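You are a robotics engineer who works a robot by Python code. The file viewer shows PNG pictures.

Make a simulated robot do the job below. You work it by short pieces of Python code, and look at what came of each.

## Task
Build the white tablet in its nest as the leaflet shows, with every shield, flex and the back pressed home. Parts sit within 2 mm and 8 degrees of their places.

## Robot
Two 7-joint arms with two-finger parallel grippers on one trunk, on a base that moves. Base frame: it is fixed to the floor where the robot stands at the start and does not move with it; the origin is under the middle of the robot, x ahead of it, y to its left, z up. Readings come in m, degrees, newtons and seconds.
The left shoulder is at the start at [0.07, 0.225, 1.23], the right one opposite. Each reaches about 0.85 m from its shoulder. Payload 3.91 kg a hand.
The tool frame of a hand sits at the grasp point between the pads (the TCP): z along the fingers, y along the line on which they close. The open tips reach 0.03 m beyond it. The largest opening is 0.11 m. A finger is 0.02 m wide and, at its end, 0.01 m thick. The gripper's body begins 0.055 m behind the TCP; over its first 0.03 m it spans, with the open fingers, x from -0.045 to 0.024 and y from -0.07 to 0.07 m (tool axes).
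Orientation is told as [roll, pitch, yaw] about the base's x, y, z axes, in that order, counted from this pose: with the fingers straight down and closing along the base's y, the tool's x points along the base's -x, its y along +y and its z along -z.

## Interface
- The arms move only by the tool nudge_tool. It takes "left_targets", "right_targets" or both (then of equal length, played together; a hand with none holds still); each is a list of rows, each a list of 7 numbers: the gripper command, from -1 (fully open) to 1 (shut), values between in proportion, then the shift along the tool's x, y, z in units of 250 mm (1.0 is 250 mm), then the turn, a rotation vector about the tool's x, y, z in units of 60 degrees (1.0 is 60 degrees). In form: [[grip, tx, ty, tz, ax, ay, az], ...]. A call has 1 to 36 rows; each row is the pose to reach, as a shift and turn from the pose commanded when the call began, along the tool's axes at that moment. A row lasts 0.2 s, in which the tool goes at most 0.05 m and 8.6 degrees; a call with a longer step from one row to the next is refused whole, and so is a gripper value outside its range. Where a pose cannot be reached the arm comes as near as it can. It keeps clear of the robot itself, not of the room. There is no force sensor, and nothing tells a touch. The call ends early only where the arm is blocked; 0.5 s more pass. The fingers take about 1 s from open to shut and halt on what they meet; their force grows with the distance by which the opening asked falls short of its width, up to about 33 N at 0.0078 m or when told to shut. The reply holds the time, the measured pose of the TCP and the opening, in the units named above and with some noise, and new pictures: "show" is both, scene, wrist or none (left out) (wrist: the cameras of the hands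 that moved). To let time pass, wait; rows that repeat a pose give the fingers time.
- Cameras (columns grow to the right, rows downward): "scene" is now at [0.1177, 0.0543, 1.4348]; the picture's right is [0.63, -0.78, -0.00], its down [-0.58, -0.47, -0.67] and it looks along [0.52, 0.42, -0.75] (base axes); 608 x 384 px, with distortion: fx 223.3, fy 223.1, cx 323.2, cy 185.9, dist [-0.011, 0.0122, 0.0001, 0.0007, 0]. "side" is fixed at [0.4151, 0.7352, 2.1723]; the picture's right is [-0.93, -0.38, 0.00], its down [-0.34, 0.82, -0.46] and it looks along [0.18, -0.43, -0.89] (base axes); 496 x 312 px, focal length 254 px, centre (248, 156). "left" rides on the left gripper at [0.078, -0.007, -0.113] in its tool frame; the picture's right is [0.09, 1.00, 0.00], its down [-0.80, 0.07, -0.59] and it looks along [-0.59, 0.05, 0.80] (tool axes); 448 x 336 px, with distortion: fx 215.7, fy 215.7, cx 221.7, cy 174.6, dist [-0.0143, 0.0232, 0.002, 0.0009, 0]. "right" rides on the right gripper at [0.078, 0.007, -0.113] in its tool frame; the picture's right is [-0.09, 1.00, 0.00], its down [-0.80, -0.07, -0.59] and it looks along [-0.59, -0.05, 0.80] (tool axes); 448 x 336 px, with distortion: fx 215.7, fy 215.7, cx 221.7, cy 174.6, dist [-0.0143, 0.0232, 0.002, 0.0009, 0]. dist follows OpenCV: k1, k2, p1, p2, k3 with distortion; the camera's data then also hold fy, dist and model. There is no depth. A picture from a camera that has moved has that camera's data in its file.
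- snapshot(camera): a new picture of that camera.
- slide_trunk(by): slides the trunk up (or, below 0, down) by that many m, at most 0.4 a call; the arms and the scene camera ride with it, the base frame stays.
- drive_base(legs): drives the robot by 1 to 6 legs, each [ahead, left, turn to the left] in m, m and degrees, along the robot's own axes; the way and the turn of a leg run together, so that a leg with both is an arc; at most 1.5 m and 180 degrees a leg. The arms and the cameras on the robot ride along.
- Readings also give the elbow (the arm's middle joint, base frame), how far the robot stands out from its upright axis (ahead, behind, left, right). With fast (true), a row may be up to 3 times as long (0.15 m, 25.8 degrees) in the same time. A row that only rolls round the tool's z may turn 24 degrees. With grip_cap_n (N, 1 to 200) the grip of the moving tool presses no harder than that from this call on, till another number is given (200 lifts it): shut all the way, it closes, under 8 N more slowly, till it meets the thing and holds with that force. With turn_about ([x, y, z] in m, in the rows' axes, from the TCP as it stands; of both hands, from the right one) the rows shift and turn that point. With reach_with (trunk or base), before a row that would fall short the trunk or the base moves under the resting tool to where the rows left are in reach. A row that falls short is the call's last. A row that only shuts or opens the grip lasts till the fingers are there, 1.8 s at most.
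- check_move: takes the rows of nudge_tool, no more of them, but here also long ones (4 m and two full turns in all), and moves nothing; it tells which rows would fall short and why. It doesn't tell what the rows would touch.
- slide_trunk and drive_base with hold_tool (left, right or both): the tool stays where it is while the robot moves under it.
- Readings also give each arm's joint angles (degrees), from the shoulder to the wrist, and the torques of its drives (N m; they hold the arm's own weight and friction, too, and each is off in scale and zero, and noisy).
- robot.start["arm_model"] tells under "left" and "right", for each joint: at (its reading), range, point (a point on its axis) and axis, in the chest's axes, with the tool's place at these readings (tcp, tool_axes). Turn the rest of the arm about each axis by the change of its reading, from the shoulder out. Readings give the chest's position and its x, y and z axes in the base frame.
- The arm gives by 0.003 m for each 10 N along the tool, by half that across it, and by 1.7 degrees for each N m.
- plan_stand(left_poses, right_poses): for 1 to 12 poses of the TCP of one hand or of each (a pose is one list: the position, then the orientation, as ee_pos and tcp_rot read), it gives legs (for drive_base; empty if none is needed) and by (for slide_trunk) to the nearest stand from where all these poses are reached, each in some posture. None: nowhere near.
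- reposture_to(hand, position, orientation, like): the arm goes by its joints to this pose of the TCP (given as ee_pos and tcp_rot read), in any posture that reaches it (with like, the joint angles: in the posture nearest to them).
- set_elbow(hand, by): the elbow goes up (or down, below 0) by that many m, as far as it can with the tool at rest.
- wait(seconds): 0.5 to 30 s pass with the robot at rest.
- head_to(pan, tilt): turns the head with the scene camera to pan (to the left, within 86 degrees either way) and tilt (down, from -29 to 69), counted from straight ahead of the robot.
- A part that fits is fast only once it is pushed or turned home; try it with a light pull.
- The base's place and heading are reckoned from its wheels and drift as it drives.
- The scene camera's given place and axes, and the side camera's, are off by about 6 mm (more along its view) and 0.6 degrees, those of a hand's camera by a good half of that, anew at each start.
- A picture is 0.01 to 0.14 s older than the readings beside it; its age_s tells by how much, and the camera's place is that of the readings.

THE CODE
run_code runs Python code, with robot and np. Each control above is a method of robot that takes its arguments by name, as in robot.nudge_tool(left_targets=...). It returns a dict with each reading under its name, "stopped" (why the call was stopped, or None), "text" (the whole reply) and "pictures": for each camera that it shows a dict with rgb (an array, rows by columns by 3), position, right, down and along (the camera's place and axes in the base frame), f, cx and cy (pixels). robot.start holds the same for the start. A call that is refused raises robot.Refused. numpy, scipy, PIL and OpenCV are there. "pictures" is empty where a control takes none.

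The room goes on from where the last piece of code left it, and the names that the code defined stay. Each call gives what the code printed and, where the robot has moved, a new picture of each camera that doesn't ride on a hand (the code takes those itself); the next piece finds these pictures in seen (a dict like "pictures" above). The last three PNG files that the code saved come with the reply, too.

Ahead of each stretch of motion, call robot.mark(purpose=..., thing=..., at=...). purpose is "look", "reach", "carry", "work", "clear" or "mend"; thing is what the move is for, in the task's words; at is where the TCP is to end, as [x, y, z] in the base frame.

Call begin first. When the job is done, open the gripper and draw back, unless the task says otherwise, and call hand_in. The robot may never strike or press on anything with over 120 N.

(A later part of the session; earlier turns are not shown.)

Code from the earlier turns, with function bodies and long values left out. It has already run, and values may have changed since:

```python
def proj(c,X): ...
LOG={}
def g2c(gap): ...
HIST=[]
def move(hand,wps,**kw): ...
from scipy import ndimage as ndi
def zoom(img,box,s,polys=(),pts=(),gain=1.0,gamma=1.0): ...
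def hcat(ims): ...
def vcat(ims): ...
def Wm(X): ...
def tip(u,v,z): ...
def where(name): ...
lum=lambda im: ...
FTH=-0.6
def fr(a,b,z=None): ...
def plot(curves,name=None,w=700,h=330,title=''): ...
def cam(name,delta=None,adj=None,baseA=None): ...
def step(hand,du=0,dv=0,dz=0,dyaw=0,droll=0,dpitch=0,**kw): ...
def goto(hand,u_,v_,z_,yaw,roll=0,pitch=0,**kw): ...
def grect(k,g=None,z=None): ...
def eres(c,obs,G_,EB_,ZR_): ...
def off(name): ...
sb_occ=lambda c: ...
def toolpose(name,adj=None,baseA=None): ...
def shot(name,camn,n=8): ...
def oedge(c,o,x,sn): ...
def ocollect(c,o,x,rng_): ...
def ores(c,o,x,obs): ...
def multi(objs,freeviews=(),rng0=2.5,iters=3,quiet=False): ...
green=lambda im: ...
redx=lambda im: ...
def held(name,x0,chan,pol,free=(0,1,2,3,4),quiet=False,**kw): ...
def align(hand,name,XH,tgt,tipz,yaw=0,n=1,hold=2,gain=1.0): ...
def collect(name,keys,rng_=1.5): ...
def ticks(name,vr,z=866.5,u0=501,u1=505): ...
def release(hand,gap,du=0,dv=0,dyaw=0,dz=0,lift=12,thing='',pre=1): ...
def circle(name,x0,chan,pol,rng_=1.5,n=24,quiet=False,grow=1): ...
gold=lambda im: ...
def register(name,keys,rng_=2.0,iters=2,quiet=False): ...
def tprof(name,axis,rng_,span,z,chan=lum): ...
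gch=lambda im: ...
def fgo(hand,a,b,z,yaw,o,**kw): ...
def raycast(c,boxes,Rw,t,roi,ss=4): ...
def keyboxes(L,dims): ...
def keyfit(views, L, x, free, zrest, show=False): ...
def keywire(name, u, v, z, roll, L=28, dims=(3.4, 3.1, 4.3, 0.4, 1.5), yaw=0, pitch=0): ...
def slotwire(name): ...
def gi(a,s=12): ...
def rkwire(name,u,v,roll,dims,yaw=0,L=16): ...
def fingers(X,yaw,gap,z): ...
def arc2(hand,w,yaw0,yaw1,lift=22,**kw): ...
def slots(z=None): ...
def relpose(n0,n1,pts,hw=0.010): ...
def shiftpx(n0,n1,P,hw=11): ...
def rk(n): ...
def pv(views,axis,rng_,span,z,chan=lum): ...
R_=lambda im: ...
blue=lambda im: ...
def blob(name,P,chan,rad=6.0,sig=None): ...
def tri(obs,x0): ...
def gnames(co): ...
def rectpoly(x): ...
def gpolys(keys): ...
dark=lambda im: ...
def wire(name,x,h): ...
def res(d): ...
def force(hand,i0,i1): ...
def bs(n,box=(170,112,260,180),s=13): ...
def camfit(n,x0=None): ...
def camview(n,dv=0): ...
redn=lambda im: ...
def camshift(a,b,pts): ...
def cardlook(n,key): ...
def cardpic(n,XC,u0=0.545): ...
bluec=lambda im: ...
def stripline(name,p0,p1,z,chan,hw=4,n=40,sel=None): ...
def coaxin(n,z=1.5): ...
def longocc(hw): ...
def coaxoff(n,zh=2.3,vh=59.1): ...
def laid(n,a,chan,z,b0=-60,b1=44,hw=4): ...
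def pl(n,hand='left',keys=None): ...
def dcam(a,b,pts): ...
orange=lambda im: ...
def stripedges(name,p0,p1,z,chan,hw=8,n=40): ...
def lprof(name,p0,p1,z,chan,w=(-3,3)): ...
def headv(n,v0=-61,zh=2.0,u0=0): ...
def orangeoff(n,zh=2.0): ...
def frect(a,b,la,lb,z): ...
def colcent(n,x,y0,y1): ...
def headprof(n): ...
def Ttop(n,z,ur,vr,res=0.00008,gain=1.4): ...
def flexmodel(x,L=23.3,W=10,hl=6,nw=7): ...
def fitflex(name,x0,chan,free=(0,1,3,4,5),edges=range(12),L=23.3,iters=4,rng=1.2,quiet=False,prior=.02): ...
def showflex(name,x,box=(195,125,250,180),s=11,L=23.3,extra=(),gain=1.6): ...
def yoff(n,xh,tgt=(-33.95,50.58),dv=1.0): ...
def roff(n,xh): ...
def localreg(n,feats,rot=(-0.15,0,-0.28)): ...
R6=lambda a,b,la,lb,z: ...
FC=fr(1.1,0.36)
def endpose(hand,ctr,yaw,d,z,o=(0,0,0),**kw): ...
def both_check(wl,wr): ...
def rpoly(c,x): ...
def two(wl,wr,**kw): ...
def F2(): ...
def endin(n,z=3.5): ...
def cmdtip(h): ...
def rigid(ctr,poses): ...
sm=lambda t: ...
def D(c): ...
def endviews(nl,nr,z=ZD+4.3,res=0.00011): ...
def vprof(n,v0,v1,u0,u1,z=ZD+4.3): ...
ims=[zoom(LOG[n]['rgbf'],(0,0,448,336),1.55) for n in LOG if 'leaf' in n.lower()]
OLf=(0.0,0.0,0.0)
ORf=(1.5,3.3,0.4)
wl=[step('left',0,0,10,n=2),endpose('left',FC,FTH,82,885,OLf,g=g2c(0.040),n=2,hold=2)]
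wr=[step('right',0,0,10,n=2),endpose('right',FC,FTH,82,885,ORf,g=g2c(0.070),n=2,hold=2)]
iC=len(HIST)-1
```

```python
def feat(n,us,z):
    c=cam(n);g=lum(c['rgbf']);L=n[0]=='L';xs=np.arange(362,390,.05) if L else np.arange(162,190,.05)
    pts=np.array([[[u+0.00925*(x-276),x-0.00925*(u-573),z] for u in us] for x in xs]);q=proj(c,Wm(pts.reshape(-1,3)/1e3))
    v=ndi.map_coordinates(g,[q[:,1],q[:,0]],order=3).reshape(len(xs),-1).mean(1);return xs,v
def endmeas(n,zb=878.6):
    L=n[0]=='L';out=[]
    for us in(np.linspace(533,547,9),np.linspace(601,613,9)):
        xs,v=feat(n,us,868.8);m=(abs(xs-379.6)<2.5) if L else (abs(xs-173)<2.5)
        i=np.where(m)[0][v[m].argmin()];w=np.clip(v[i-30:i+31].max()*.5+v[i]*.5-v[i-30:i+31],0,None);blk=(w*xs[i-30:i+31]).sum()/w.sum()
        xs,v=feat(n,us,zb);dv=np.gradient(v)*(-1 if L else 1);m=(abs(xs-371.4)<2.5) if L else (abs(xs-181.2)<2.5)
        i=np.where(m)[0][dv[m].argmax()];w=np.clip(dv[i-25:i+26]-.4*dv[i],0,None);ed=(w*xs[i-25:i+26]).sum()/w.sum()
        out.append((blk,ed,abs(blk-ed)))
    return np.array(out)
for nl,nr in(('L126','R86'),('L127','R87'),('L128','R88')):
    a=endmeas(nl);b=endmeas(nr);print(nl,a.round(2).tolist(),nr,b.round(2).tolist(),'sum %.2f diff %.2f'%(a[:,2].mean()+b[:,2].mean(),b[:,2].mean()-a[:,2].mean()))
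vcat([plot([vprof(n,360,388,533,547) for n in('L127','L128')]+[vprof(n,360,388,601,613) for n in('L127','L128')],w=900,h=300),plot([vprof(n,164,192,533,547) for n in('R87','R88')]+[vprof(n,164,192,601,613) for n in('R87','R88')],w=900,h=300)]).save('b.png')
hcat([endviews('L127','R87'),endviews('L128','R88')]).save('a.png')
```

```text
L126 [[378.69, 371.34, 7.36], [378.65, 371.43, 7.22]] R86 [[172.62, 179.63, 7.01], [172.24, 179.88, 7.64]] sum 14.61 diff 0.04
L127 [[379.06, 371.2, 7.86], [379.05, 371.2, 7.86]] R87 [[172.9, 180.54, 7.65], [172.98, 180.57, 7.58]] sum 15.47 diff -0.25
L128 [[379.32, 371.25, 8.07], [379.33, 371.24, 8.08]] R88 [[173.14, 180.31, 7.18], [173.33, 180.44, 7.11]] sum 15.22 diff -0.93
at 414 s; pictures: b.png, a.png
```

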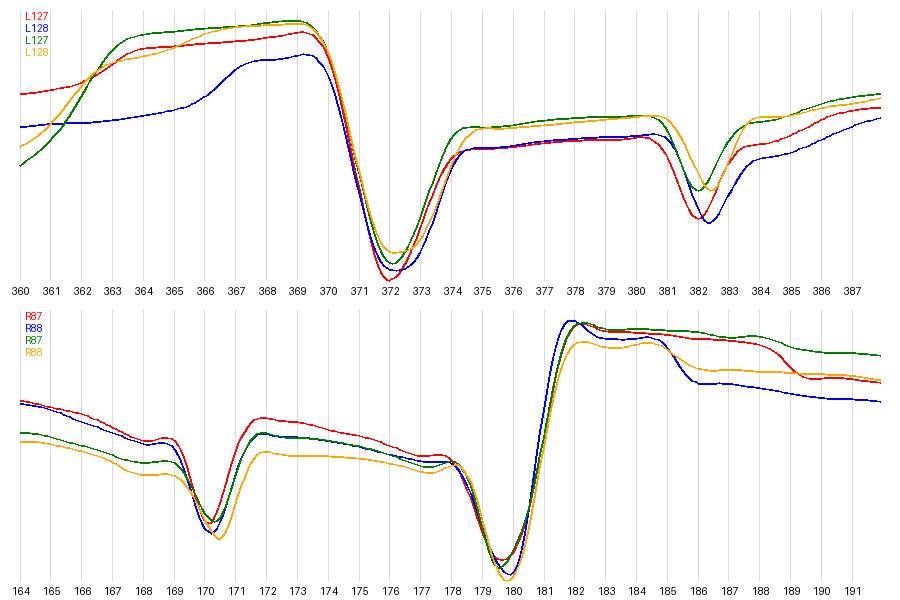

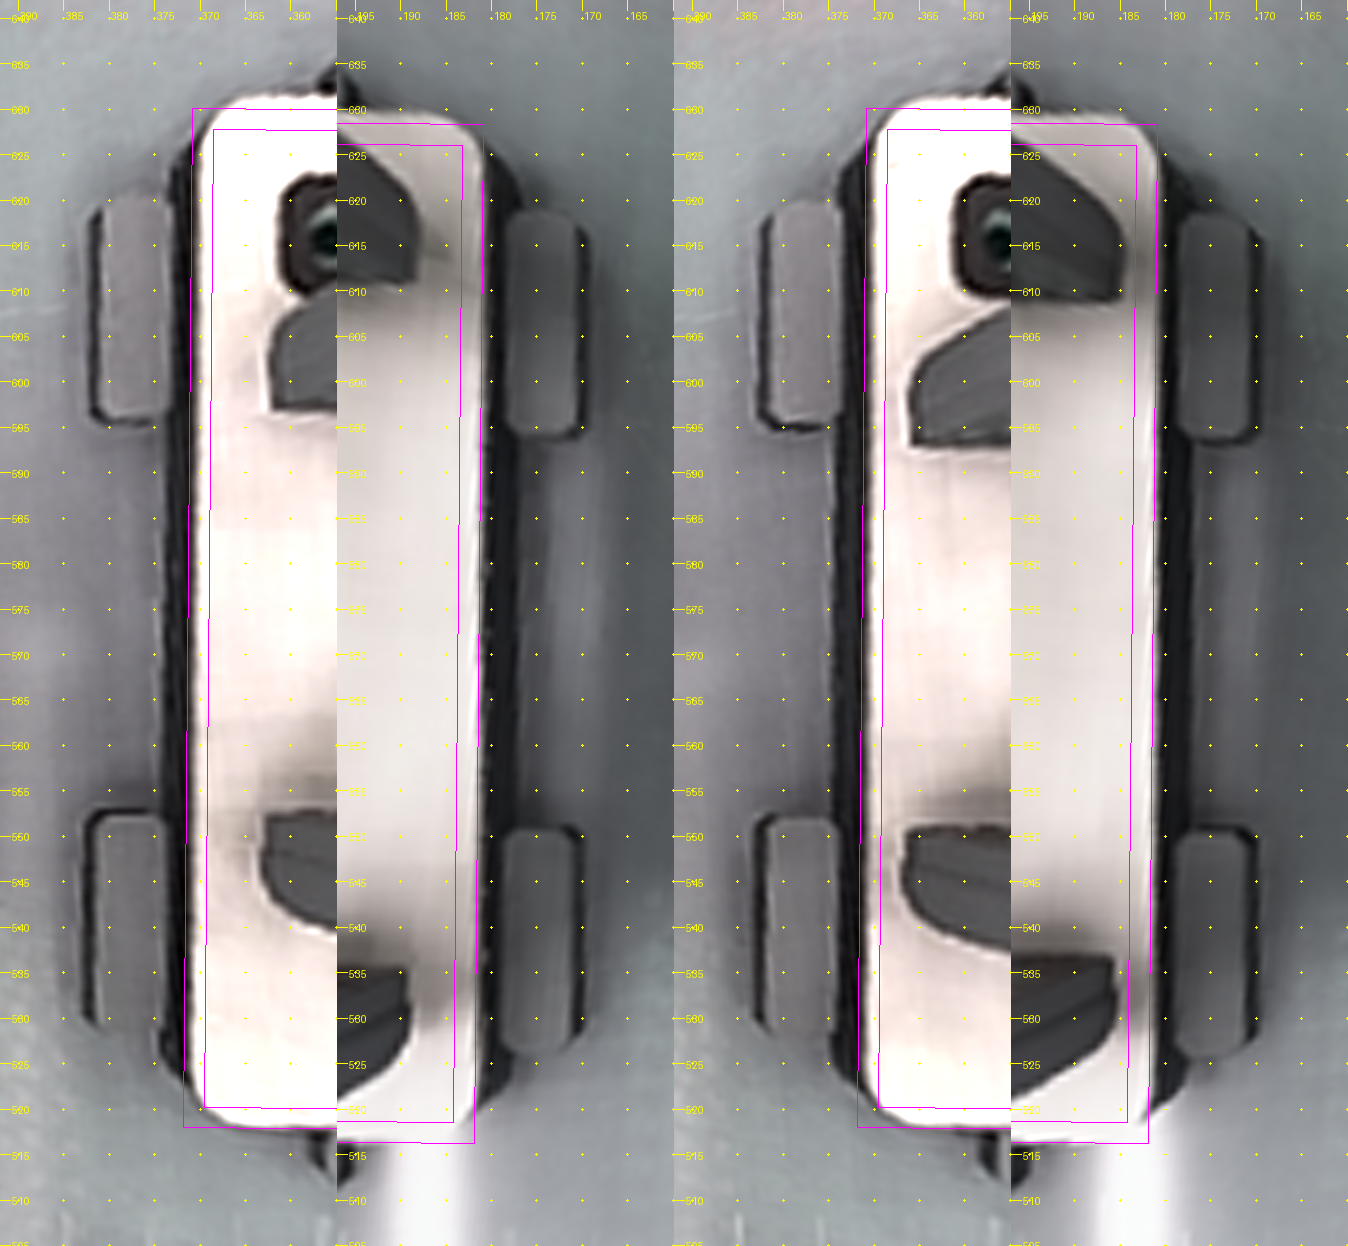

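```python
robot.mark(purpose='work',thing='back, light tug to try that it is fast',at=[float(x) for x in tip(567,358,878.3)])
two([step('left',0,0,9.8,n=3,hold=2)],[step('right',0,0,20,n=3,hold=2)])
shot('L129','left',16);shot('R89','right',16);where('L129');print(force('left',iC,-1))
move('left',[step('left',-5,0,0,n=4,hold=2)])
shot('L130','left',16);shot('R90','right',16);where('L130');print(force('left',iC,-1))
def rel(n0,n1):
    pts={'blockN':[540,376.5,870],'blockF':[608,376,870],'lens':[615.5,357,878.6],'cornerN':[519,369,878.6],'cornerF':[629,368.5,878.6]}
    for k,P_ in pts.items():
        o=shiftpx(n0,n1,P_,hw=7 if 'corner' in k or k=='lens' else 6);q0=proj(cam(n0),Wm(np.array([P_])/1e3))[0]
        print(k,None if o is None else ((o[0]-q0).round(2),round(o[2],3)))
rel('L129','L130')
vcat([zoom(cam(n)['rgbf'],(130,95,320,175),6.3,gamma=.8) for n in('L129','L130')]).save('c.png')
```

```text
left t 415.5 ee [0.5109 0.4398 0.9082] [0.0, 0.0, -81.9] gap 0.0401 err mm [ 0.3 -0.8  1.9] deg [ 0.    0.   -0.07] q [102.3, 41.0, -117.0, 114.9, -69.0, 0.5, 71.6] elbow [0.3686, 0.6679, 1.2768] chest z 1.2344 stopped None
right t 415.5 ee [0.5364 0.2796 0.9172] [-0.1, 0.2, 98.1] gap 0.0696 err mm [-0.9 -2.6  0.3] deg [-0.18 -0.13 -0.07] q [101.4, 11.0, -112.5, 101.0, -68.2, 6.9, 89.3] elbow [0.5222, 0.0121, 1.2882] chest z 1.2344 stopped None
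L129 tip uvz [571.14 357.8  878.71] rpy [  0.04  -0.08 -90.63] gap 0.0401 cmd tip [571.37 358.35 876.3 ]
[ 0.7 -0.9 -6.1]
left t 417.8 ee [0.5079 0.4388 0.9088] [0.4, -0.1, -81.9] gap 0.0394 err mm [ 2.3 -1.1  2.5] deg [-0.04 -0.41 -0.07] q [102.3, 41.5, -116.9, 115.9, -68.9, -0.2, 72.3] elbow [0.3695, 0.6683, 1.2788] chest z 1.2346 stopped None
L130 tip uvz [568.97 357.27 879.19] rpy [  0.38  -0.22 -90.51] gap 0.0394 cmd tip [566.37 358.35 876.3 ]
[-3.3 -0.9 -7. ]
blockN (array([2.44, 0.01]), 0.983)
blockF (array([6.71, 0.3 ]), 0.96)
lens (array([ 1.61, -0.67]), 0.987)
cornerN (array([1.65, 0.17]), 0.999)
cornerF (array([ 1.61, -0.65]), 0.998)
at 418 s; pictures: scene, side, c.png
```

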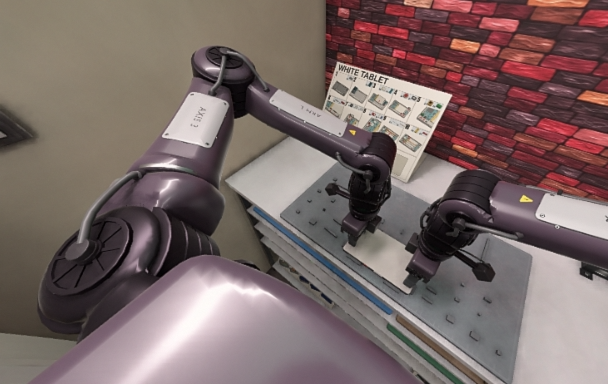

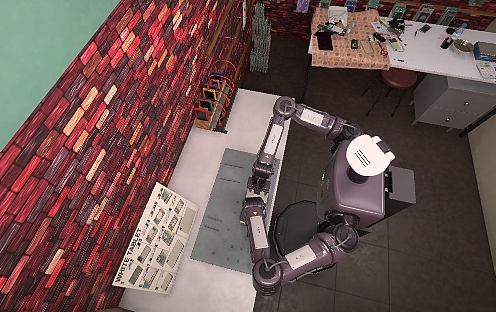

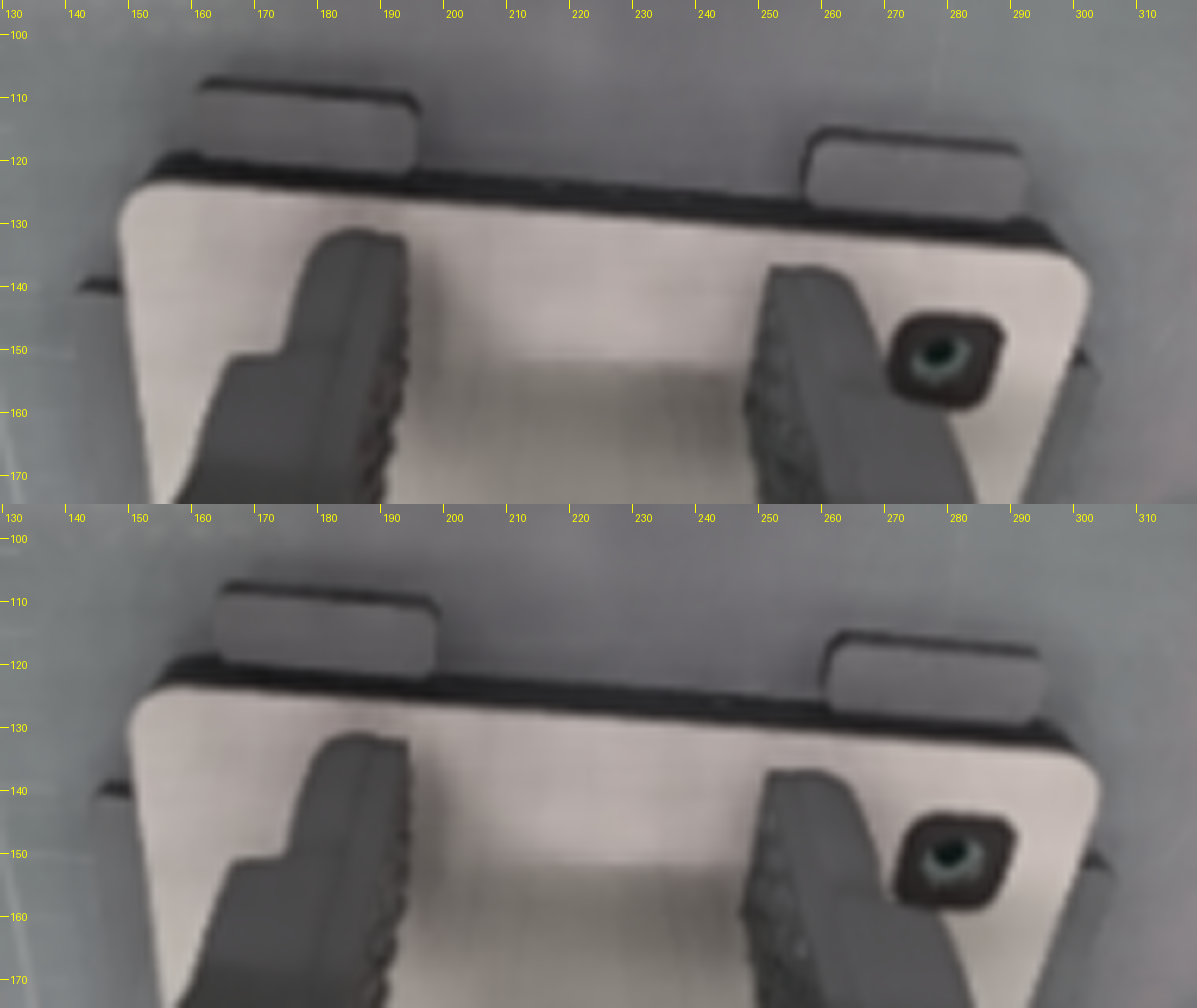

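```python
robot.mark(purpose='work',thing='back, press home in the middle (right hand draws back)',at=[float(x) for x in tip(*FC,878.3)])
wl=[step('left',2,0,5,n=1),step('left',4,-6,12,n=1),endpose('left',FC,FTH,10,888,(-0.5,0,0),g=1.0,n=4),endpose('left',FC,FTH,0,884,(-0.5,0,0),n=1,hold=1),endpose('left',FC,FTH,0,879,(-0.5,0,0),n=1),endpose('left',FC,FTH,0,864.5,(-0.5,0,0),n=6,hold=2)]
wr=[step('right',0,-12,18,n=1),goto('right',565,30,985,90,g=-1.0,n=6)]
both_check(wl,wr)
two(wl,wr)
shot('L131','left',16);where('L131');print(force('left',iC,-1))
c=cam('L131');zoom(c['rgbf'],(90,0,350,205),4.5,gamma=.8,polys=[rpoly(c,R6(1.1,0.36,112.1,190.3,5.6))]).save('c.png')
```

```text
17 every row is in reach
left t 422.0 ee [0.5248 0.3586 0.9084] [0.0, 0.0, -81.8] gap 0.0 err mm [ 0.6 -1.2 13.9] deg [0.   0.   0.03] q [99.3, 25.9, -113.0, 108.2, -69.5, 2.2, 80.8] elbow [0.4175, 0.6063, 1.2715] chest z 1.2355 stopped None
right t 422.0 ee [0.5531 0.1123 1.0162] [-0.1, 0.1, 98.4] gap 0.1095 err mm [-0.9 -2.8  1.2] deg [-0.08 -0.11 -0.3 ] q [122.4, 42.4, -118.9, 120.8, -72.9, 16.9, 74.9] elbow [0.4535, -0.1508, 1.3541] chest z 1.2355 stopped None
L131 tip uvz [573.09 274.88 878.2 ] rpy [  0.02   0.03 -90.53] gap 0.0 cmd tip [572.6  276.35 864.5 ]
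[  4.3  -4.  -29.8]
at 422 s; pictures: scene, side, c.png
```

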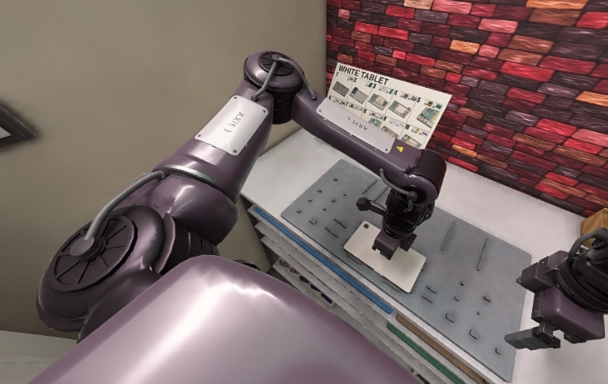

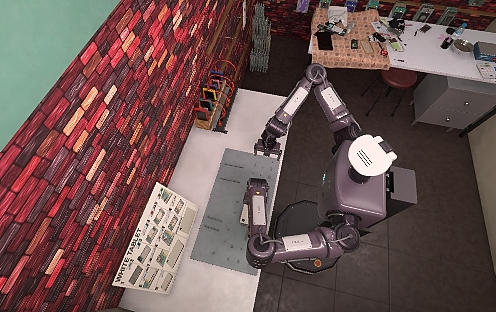

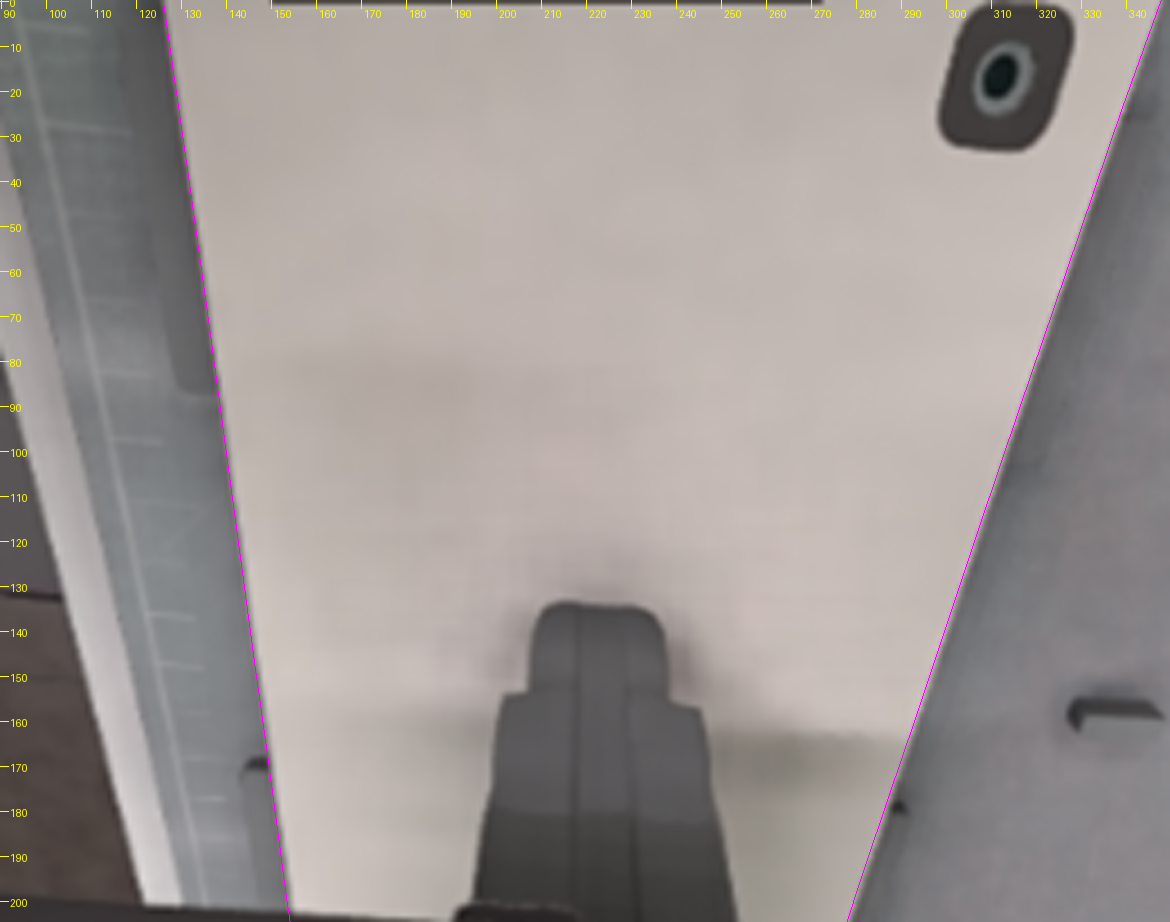

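```python
robot.mark(purpose='clear',thing='finished tablet',at=[float(x) for x in tip(545,480,985)])
move('left',[step('left',0,0,16,n=2),step('left',-2,10,38,n=1),goto('left',545,480,985,-90,g=-1.0,n=7,hold=2)])
shot('Send','scene',24);shot('Lend','left',16);shot('Rend','right',16)
hcat([zoom(LOG['Send']['rgbf'],(330,210,440,305),7,gain=1.2),zoom(LOG['S73']['rgbf'],(330,210,440,305),7,gain=1.2)]).save('a.png')
hcat([zoom(LOG[n]['rgbf'],(0,0,448,240),1.7) for n in('Lend','Rend')]).save('b.png')
zoom(LOG['Send']['rgbf'],(260,140,550,384),4).save('c.png')
```

```text
left t 425.0 ee [0.4659 0.5559 1.0144] [0.0, -0.2, -81.5] gap 0.1102 err mm [-0.2 -1.  -0.6] deg [-0.2  -0.03 -0.2 ] q [128.2, 66.4, -124.4, 125.3, -82.3, 12.4, 55.5] elbow [0.234, 0.7342, 1.3107] chest z 1.2359 stopped None
at 425 s; pictures: scene, side, a.png, b.png, c.png
```

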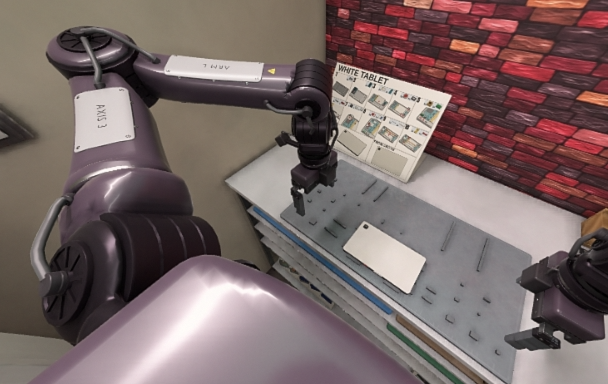

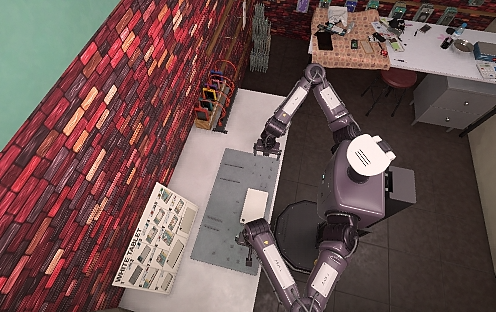

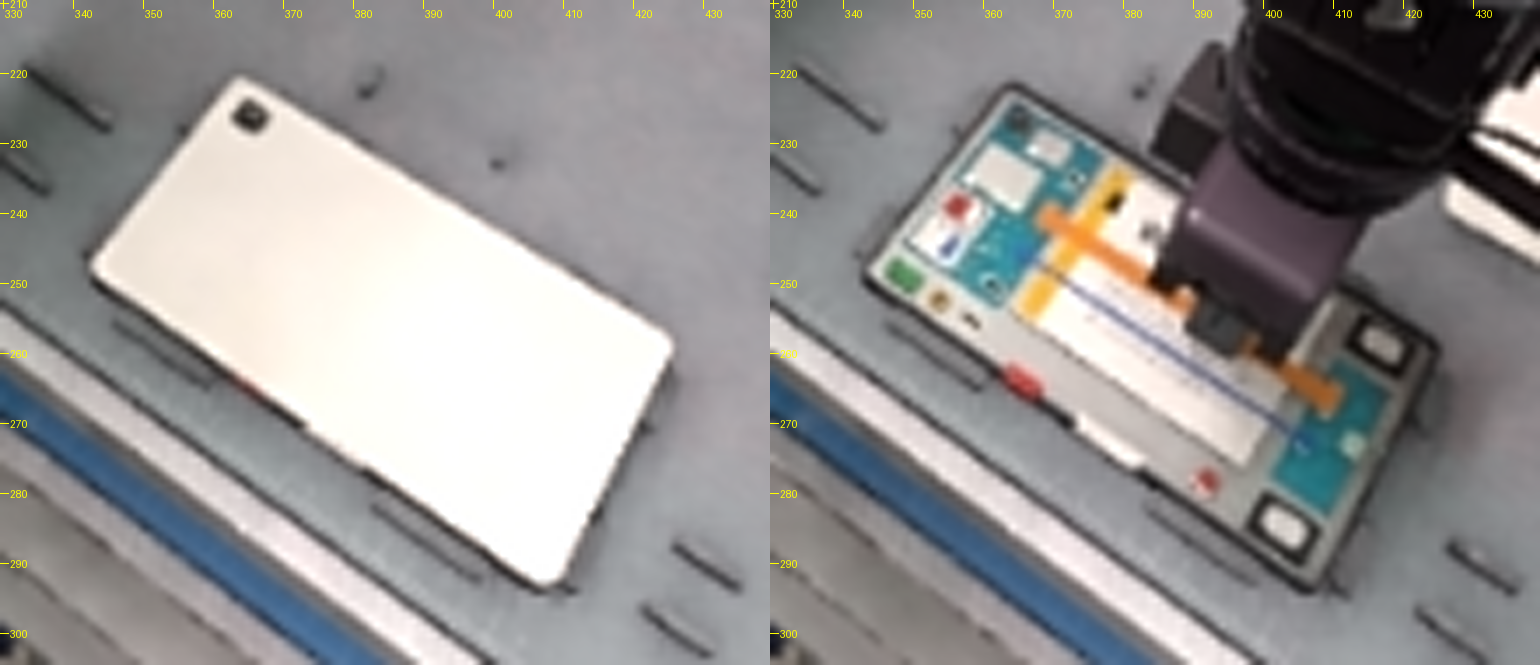

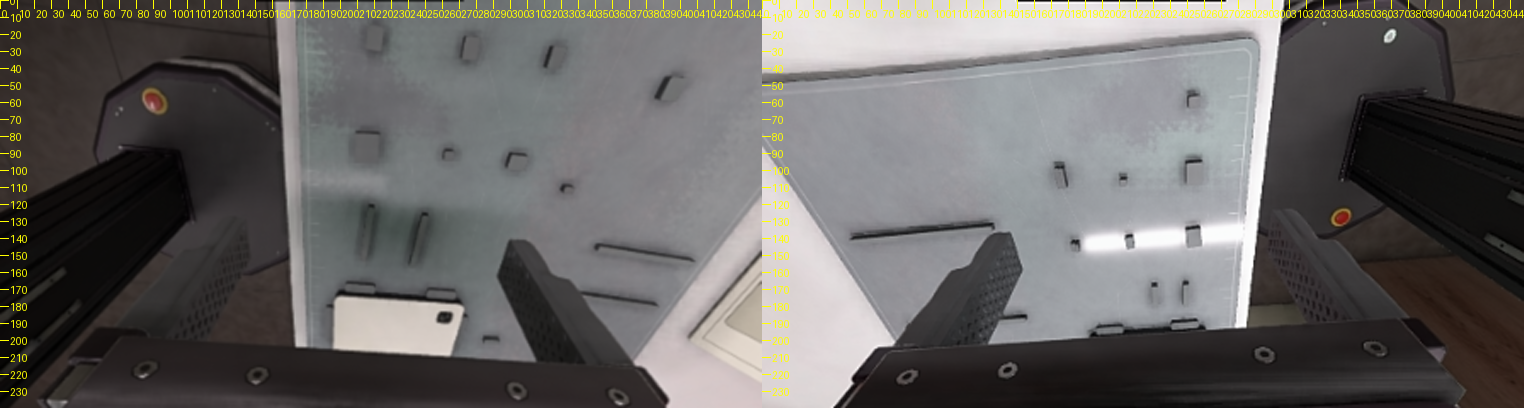

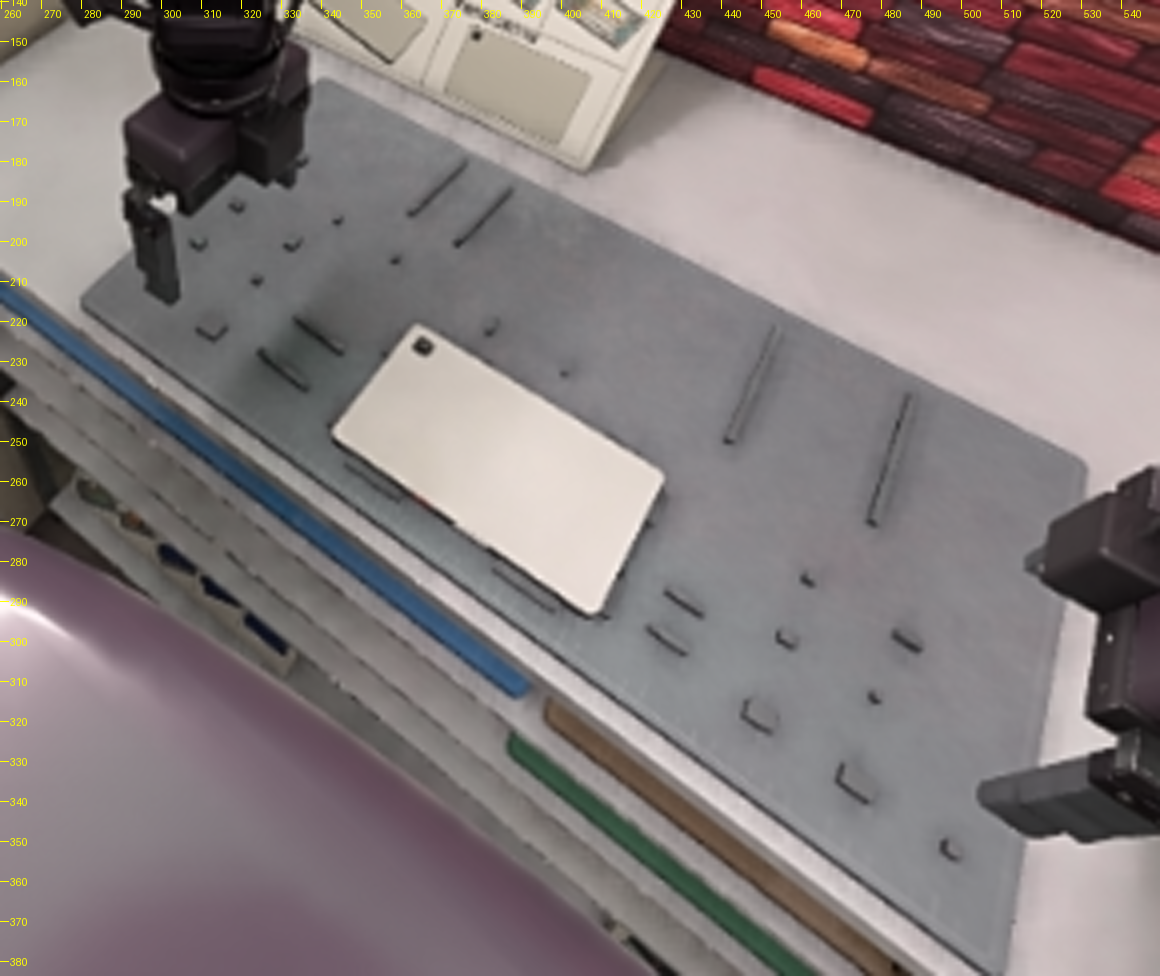

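Request:
hand_in()

```text
Handed in.
```

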